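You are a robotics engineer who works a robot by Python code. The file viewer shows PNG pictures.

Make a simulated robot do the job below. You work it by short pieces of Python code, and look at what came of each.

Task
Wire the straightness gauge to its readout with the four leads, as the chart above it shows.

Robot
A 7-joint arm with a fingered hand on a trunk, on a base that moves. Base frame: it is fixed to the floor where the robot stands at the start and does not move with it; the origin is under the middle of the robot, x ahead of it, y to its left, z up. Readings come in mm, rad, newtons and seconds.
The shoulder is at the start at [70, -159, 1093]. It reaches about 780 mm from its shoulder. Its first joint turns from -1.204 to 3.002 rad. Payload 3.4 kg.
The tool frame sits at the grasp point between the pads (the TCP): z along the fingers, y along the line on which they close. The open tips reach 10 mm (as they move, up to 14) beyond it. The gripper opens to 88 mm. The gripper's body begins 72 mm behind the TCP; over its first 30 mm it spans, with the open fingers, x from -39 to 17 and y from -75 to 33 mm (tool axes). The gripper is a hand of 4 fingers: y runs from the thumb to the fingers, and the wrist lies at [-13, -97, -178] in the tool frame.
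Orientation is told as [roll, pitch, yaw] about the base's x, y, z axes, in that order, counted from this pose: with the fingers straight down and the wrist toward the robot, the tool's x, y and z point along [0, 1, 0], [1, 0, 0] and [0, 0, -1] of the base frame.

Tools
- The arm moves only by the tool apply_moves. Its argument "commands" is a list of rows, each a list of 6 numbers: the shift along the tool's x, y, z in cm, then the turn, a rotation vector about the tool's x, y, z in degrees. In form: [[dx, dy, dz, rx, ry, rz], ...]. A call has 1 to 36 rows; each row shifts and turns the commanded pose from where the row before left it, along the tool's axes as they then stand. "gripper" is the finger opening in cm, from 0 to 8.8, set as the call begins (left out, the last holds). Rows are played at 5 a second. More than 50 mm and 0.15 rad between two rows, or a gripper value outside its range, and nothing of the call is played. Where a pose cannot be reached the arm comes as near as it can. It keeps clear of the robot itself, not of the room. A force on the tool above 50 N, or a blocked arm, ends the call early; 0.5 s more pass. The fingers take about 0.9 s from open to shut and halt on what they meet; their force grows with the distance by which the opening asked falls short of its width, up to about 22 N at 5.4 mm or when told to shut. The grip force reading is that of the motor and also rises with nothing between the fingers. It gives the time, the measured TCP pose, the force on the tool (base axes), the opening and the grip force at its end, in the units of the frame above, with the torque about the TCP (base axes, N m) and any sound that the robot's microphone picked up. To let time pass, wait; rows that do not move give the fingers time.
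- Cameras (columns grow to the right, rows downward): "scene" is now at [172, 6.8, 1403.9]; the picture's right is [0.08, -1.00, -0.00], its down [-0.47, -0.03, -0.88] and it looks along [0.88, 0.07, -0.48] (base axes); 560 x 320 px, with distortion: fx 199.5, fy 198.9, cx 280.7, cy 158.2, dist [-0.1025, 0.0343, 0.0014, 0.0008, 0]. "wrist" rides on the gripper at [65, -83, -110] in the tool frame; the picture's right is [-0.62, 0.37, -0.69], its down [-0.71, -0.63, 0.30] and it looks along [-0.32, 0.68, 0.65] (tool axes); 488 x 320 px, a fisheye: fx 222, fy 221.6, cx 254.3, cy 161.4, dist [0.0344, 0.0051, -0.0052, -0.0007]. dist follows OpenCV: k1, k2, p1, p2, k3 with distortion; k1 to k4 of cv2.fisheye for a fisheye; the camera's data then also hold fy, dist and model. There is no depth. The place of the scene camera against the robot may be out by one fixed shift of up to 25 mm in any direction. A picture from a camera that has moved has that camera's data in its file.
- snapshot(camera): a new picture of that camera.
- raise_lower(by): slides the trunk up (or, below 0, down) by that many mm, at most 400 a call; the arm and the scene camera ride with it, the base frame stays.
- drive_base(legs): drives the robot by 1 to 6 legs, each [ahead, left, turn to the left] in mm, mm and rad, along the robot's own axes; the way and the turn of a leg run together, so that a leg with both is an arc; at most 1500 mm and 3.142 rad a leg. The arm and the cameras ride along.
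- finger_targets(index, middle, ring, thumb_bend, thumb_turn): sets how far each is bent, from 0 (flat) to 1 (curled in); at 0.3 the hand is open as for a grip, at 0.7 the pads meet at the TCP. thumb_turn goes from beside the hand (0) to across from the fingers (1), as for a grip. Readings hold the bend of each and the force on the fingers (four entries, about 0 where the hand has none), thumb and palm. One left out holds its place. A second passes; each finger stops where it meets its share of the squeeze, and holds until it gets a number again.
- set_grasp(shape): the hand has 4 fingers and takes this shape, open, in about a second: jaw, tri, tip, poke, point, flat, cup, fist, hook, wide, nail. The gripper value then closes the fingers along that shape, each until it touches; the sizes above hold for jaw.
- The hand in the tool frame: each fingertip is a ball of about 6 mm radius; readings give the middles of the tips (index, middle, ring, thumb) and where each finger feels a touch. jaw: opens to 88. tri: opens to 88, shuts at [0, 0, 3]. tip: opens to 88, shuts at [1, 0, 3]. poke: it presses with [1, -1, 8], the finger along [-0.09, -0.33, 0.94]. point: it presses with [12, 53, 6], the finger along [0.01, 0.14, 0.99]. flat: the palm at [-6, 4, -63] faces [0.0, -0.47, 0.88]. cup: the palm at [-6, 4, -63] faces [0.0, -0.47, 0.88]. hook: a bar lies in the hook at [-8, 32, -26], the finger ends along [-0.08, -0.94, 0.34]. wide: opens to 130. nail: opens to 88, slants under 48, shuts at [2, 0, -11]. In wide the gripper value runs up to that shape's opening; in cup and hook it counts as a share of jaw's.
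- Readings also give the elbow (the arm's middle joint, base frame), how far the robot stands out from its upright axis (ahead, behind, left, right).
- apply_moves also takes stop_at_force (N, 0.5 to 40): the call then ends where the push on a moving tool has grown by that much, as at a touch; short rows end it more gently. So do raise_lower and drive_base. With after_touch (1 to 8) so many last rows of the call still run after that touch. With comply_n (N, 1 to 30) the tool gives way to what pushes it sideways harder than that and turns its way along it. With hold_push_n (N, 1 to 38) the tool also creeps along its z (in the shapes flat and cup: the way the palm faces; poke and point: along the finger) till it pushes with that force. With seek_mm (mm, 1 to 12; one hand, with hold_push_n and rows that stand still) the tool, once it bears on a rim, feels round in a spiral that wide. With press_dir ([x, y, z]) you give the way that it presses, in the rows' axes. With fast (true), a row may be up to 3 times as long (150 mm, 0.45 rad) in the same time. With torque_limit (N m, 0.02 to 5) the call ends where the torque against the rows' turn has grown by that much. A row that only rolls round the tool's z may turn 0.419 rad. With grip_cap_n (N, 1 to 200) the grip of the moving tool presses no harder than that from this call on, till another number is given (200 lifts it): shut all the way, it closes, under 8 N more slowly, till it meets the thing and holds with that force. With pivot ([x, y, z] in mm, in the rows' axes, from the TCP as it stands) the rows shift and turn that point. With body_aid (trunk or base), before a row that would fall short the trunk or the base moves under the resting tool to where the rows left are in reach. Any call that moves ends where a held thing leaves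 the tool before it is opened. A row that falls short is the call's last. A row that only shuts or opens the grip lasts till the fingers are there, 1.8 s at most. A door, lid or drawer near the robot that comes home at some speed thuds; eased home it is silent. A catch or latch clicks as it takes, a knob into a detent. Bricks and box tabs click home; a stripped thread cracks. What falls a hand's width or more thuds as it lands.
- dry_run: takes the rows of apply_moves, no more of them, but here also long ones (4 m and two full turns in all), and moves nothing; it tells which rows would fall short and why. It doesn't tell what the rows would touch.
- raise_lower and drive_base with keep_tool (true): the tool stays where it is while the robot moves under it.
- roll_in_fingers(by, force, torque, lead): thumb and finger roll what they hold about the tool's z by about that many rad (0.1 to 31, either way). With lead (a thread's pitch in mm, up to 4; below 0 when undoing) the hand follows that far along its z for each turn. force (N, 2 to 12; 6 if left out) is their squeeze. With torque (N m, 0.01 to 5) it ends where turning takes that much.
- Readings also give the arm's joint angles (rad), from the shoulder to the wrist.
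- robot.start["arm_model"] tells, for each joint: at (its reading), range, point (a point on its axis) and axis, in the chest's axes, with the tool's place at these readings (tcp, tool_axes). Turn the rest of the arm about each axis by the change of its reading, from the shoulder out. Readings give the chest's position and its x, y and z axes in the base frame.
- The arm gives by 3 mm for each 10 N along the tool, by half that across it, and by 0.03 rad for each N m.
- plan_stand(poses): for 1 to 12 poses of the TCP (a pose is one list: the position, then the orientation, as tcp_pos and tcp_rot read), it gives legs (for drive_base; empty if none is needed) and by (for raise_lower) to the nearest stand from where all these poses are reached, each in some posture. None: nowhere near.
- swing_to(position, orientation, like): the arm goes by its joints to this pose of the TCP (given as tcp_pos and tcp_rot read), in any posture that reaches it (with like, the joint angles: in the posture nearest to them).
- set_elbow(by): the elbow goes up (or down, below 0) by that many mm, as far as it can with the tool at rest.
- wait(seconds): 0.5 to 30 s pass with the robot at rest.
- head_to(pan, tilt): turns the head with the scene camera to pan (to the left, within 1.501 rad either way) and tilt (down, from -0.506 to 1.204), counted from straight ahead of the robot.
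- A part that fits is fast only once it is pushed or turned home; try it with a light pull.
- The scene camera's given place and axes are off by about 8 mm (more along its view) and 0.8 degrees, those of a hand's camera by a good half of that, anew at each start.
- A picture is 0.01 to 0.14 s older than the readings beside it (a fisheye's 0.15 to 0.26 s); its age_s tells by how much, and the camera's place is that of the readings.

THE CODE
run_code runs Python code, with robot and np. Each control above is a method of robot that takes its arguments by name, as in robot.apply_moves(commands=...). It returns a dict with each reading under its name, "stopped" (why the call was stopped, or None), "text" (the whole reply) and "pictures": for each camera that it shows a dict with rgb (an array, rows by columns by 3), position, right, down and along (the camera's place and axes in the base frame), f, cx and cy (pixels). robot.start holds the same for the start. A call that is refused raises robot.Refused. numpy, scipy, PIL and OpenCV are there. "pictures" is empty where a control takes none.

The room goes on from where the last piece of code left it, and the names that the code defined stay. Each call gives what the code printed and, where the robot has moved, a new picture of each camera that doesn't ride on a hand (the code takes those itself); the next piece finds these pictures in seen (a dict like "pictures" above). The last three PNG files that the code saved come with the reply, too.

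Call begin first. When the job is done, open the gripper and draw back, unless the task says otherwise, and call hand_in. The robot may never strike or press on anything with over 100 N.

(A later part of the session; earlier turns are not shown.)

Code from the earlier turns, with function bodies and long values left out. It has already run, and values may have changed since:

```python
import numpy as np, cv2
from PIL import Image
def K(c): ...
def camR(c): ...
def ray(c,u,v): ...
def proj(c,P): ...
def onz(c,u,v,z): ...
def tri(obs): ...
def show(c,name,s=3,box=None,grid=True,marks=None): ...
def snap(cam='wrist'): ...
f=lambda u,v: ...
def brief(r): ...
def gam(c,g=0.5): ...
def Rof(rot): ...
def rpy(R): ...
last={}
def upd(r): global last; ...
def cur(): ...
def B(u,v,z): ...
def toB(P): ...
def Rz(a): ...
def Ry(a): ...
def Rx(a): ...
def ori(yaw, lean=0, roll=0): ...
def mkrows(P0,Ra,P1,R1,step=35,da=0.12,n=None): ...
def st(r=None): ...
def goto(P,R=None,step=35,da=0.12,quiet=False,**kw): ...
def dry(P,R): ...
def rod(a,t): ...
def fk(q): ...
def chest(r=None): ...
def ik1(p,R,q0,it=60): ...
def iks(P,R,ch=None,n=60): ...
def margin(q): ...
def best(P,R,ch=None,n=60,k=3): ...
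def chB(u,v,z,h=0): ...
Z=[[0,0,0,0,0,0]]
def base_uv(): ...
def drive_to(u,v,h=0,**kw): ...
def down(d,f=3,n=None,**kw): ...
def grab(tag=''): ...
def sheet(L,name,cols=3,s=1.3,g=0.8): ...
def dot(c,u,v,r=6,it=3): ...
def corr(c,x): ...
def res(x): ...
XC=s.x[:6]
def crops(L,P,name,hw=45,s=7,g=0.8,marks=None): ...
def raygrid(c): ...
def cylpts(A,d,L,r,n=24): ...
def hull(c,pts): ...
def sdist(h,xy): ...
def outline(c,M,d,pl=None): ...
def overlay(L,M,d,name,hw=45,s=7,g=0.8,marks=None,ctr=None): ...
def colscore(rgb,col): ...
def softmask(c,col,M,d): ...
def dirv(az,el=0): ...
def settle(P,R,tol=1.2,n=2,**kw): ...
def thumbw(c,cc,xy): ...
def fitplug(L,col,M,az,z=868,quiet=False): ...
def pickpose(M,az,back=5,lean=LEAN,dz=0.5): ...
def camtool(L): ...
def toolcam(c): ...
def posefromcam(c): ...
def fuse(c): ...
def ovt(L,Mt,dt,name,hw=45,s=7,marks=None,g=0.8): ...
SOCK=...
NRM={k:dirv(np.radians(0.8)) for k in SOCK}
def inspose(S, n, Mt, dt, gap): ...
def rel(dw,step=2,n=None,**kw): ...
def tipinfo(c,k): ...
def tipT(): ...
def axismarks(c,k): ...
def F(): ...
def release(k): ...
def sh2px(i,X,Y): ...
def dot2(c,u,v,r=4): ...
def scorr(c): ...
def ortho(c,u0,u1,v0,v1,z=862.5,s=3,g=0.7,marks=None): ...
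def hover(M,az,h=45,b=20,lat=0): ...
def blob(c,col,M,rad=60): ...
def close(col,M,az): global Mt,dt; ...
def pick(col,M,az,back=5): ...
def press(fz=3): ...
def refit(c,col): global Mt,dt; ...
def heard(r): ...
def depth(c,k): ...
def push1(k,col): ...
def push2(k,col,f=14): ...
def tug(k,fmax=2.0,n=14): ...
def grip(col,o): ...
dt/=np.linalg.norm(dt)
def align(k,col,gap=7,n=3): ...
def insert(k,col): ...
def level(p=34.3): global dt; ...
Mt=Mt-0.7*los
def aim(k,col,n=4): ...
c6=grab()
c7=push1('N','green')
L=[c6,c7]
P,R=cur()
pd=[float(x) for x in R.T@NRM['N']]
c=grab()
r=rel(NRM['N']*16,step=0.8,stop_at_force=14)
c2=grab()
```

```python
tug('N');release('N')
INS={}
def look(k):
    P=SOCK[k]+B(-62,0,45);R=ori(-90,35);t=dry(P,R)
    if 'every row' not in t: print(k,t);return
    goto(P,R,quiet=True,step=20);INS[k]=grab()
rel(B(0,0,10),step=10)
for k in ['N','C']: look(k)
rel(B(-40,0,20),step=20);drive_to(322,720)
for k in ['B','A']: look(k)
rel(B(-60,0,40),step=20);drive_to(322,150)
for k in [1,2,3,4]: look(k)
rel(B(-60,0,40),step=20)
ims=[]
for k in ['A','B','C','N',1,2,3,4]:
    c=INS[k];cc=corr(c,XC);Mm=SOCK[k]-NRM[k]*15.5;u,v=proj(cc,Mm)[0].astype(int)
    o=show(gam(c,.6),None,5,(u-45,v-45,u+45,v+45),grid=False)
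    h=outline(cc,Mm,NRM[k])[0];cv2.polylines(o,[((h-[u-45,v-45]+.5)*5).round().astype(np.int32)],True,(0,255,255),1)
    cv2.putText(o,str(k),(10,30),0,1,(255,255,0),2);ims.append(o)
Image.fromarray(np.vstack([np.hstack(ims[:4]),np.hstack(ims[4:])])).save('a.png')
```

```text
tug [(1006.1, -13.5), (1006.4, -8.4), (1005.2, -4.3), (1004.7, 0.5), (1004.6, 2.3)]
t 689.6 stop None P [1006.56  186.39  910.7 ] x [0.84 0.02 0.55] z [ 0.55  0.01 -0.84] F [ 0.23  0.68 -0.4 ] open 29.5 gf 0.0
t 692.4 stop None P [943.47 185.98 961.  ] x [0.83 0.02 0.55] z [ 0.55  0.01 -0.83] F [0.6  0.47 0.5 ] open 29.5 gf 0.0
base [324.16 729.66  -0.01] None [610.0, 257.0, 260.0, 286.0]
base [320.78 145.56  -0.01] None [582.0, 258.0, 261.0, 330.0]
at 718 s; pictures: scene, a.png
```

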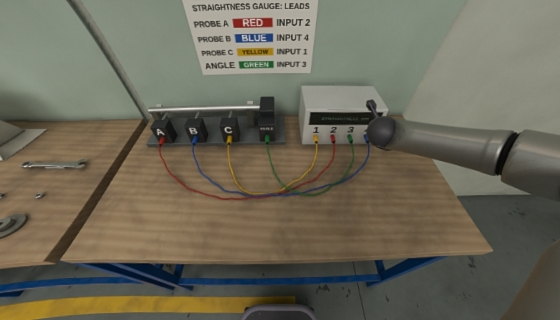

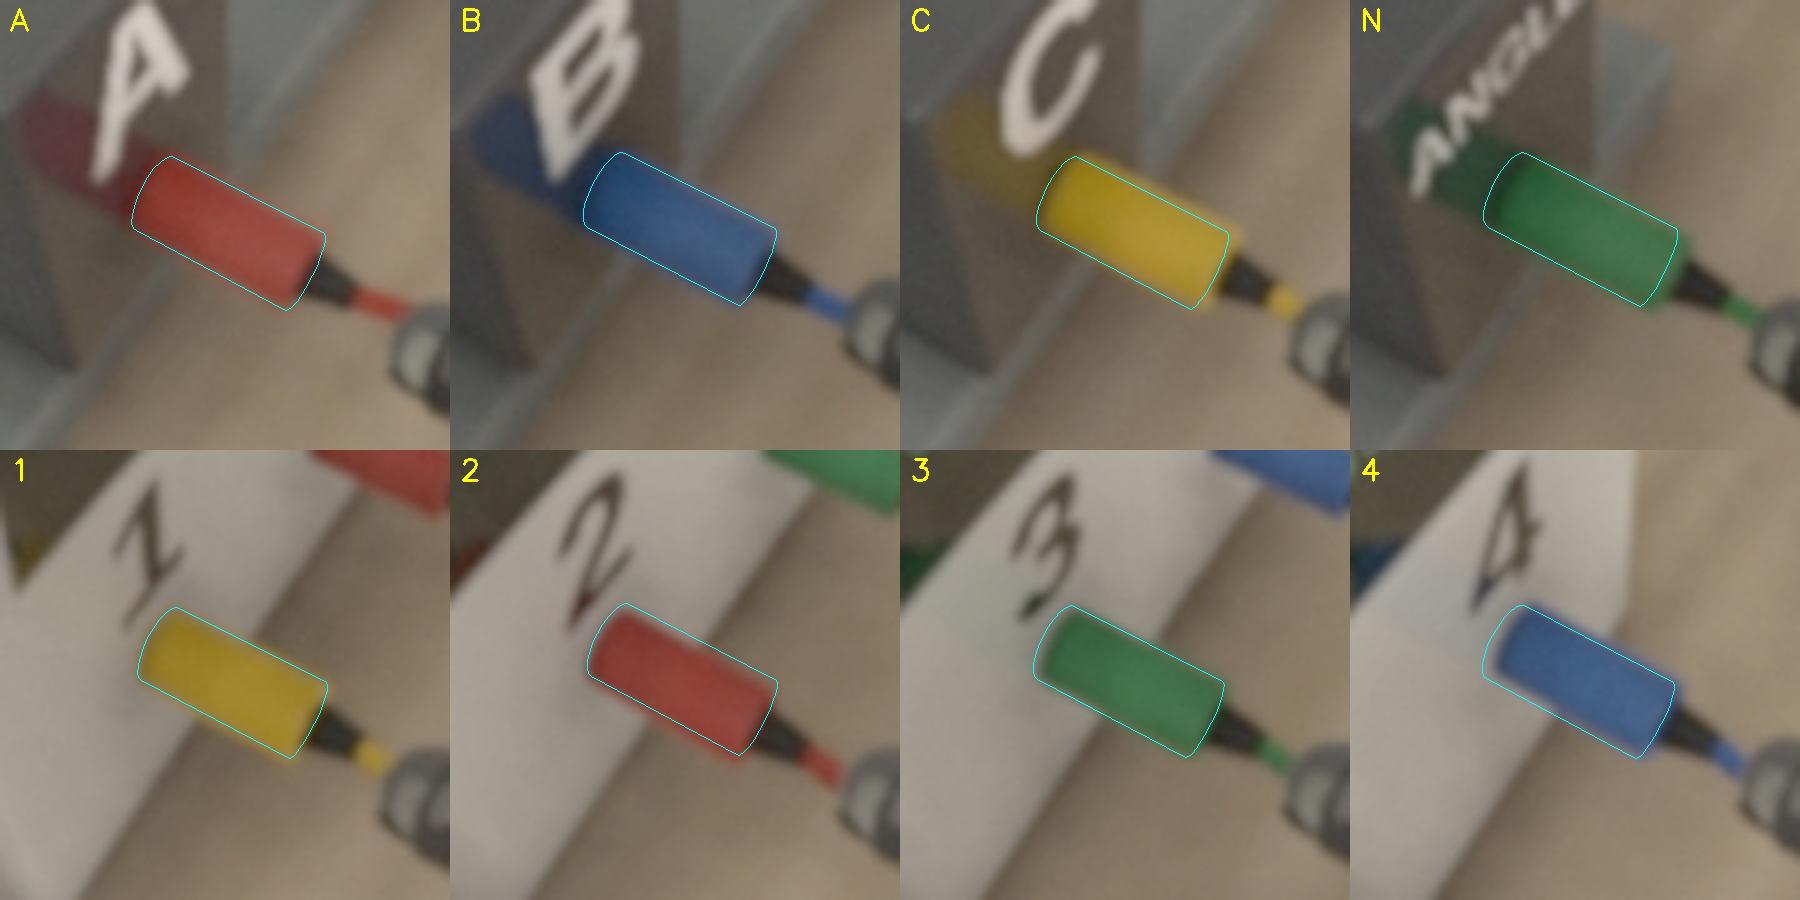

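```python
goto(B(800,-250,1060),ori(-30,10))
upd(robot.set_grasp(shape='jaw'));upd(robot.apply_moves(commands=Z*4,gripper=8.8))
upd(robot.head_to(pan=0.1,tilt=0.6));s=snap('scene')
show(gam(s,.8),'a.png',5,(110,20,440,270),grid=False)
drive_to(60,150)
upd(robot.wait(seconds=3));st();print(heard(last))
s=snap('scene');show(gam(s,.8),'b.png',3,grid=False)
```

```text
t 720.4 stop None P [ 799.36 -252.4  1060.5 ] x [0.49 0.85 0.18] z [ 0.08  0.15 -0.98] F [ 0.22 -0.05 -0.9 ] open 29.5 gf 0.0
   err 2.5 mm 0.3 deg
base [ 58.5  149.47  -0.01] None [537.0, 243.0, 262.0, 499.0]
t 730.1 stop None P [ 538.02 -248.14 1059.8 ] x [0.49 0.85 0.18] z [ 0.08  0.16 -0.98] F [-0.07 -0.53 -0.1 ] open 80.7 gf 0.1
[]
at 730 s; pictures: scene, a.png, b.png
```

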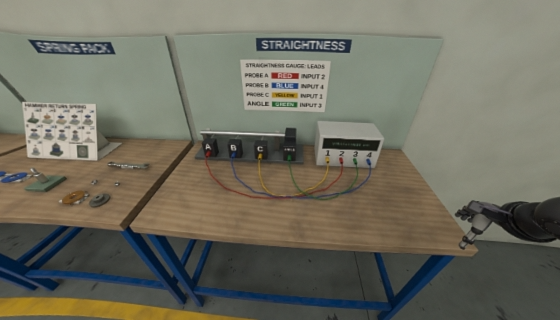

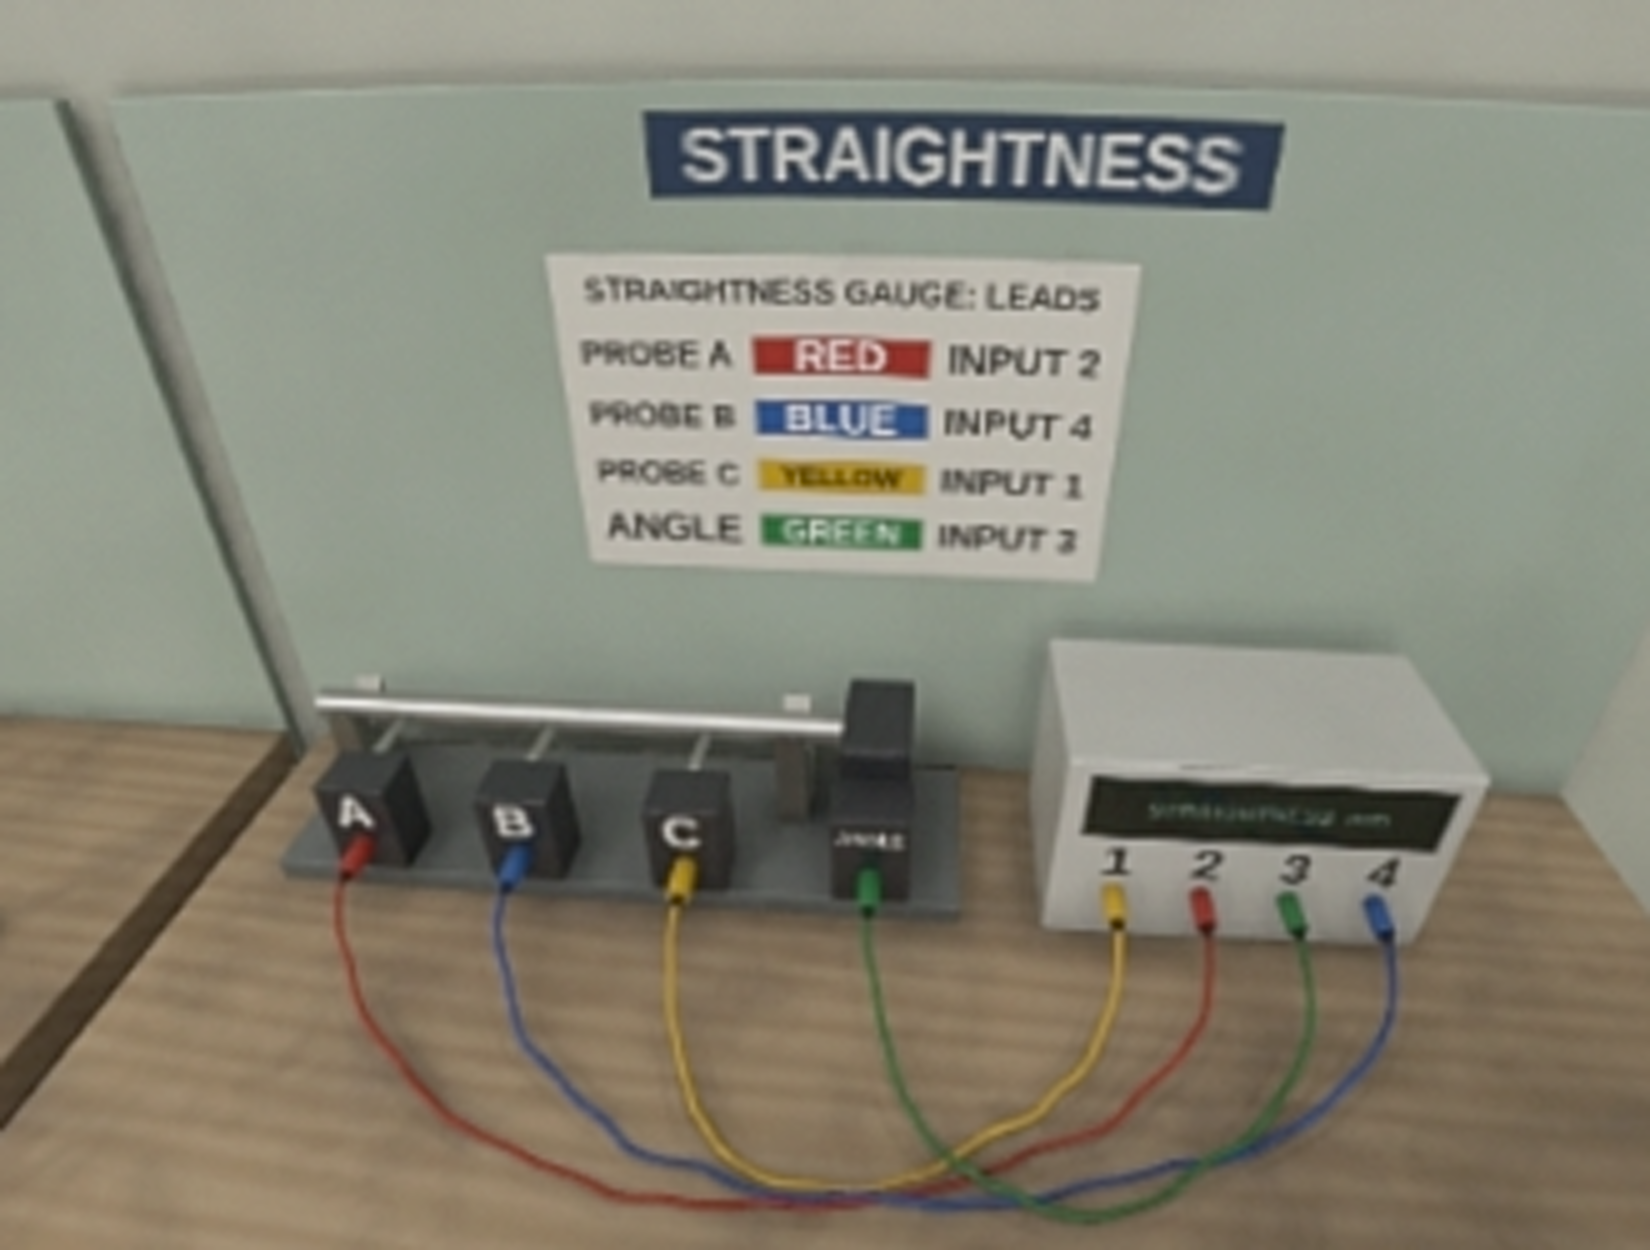

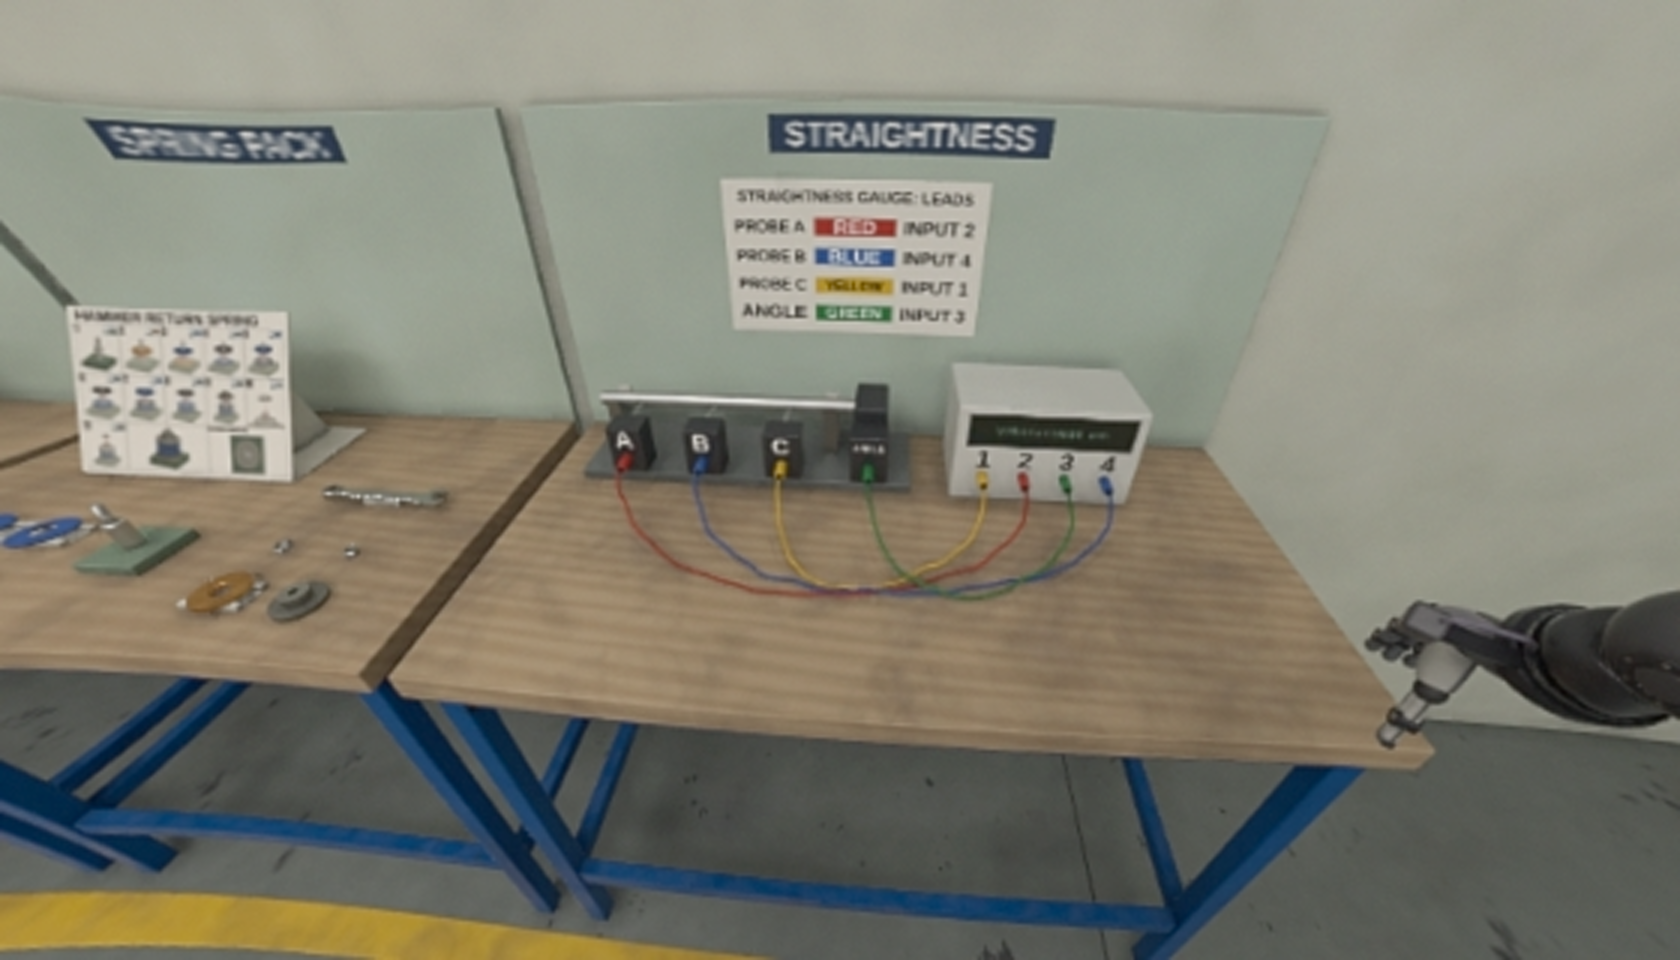

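Request:
hand_in()

```text
Handed in.
```

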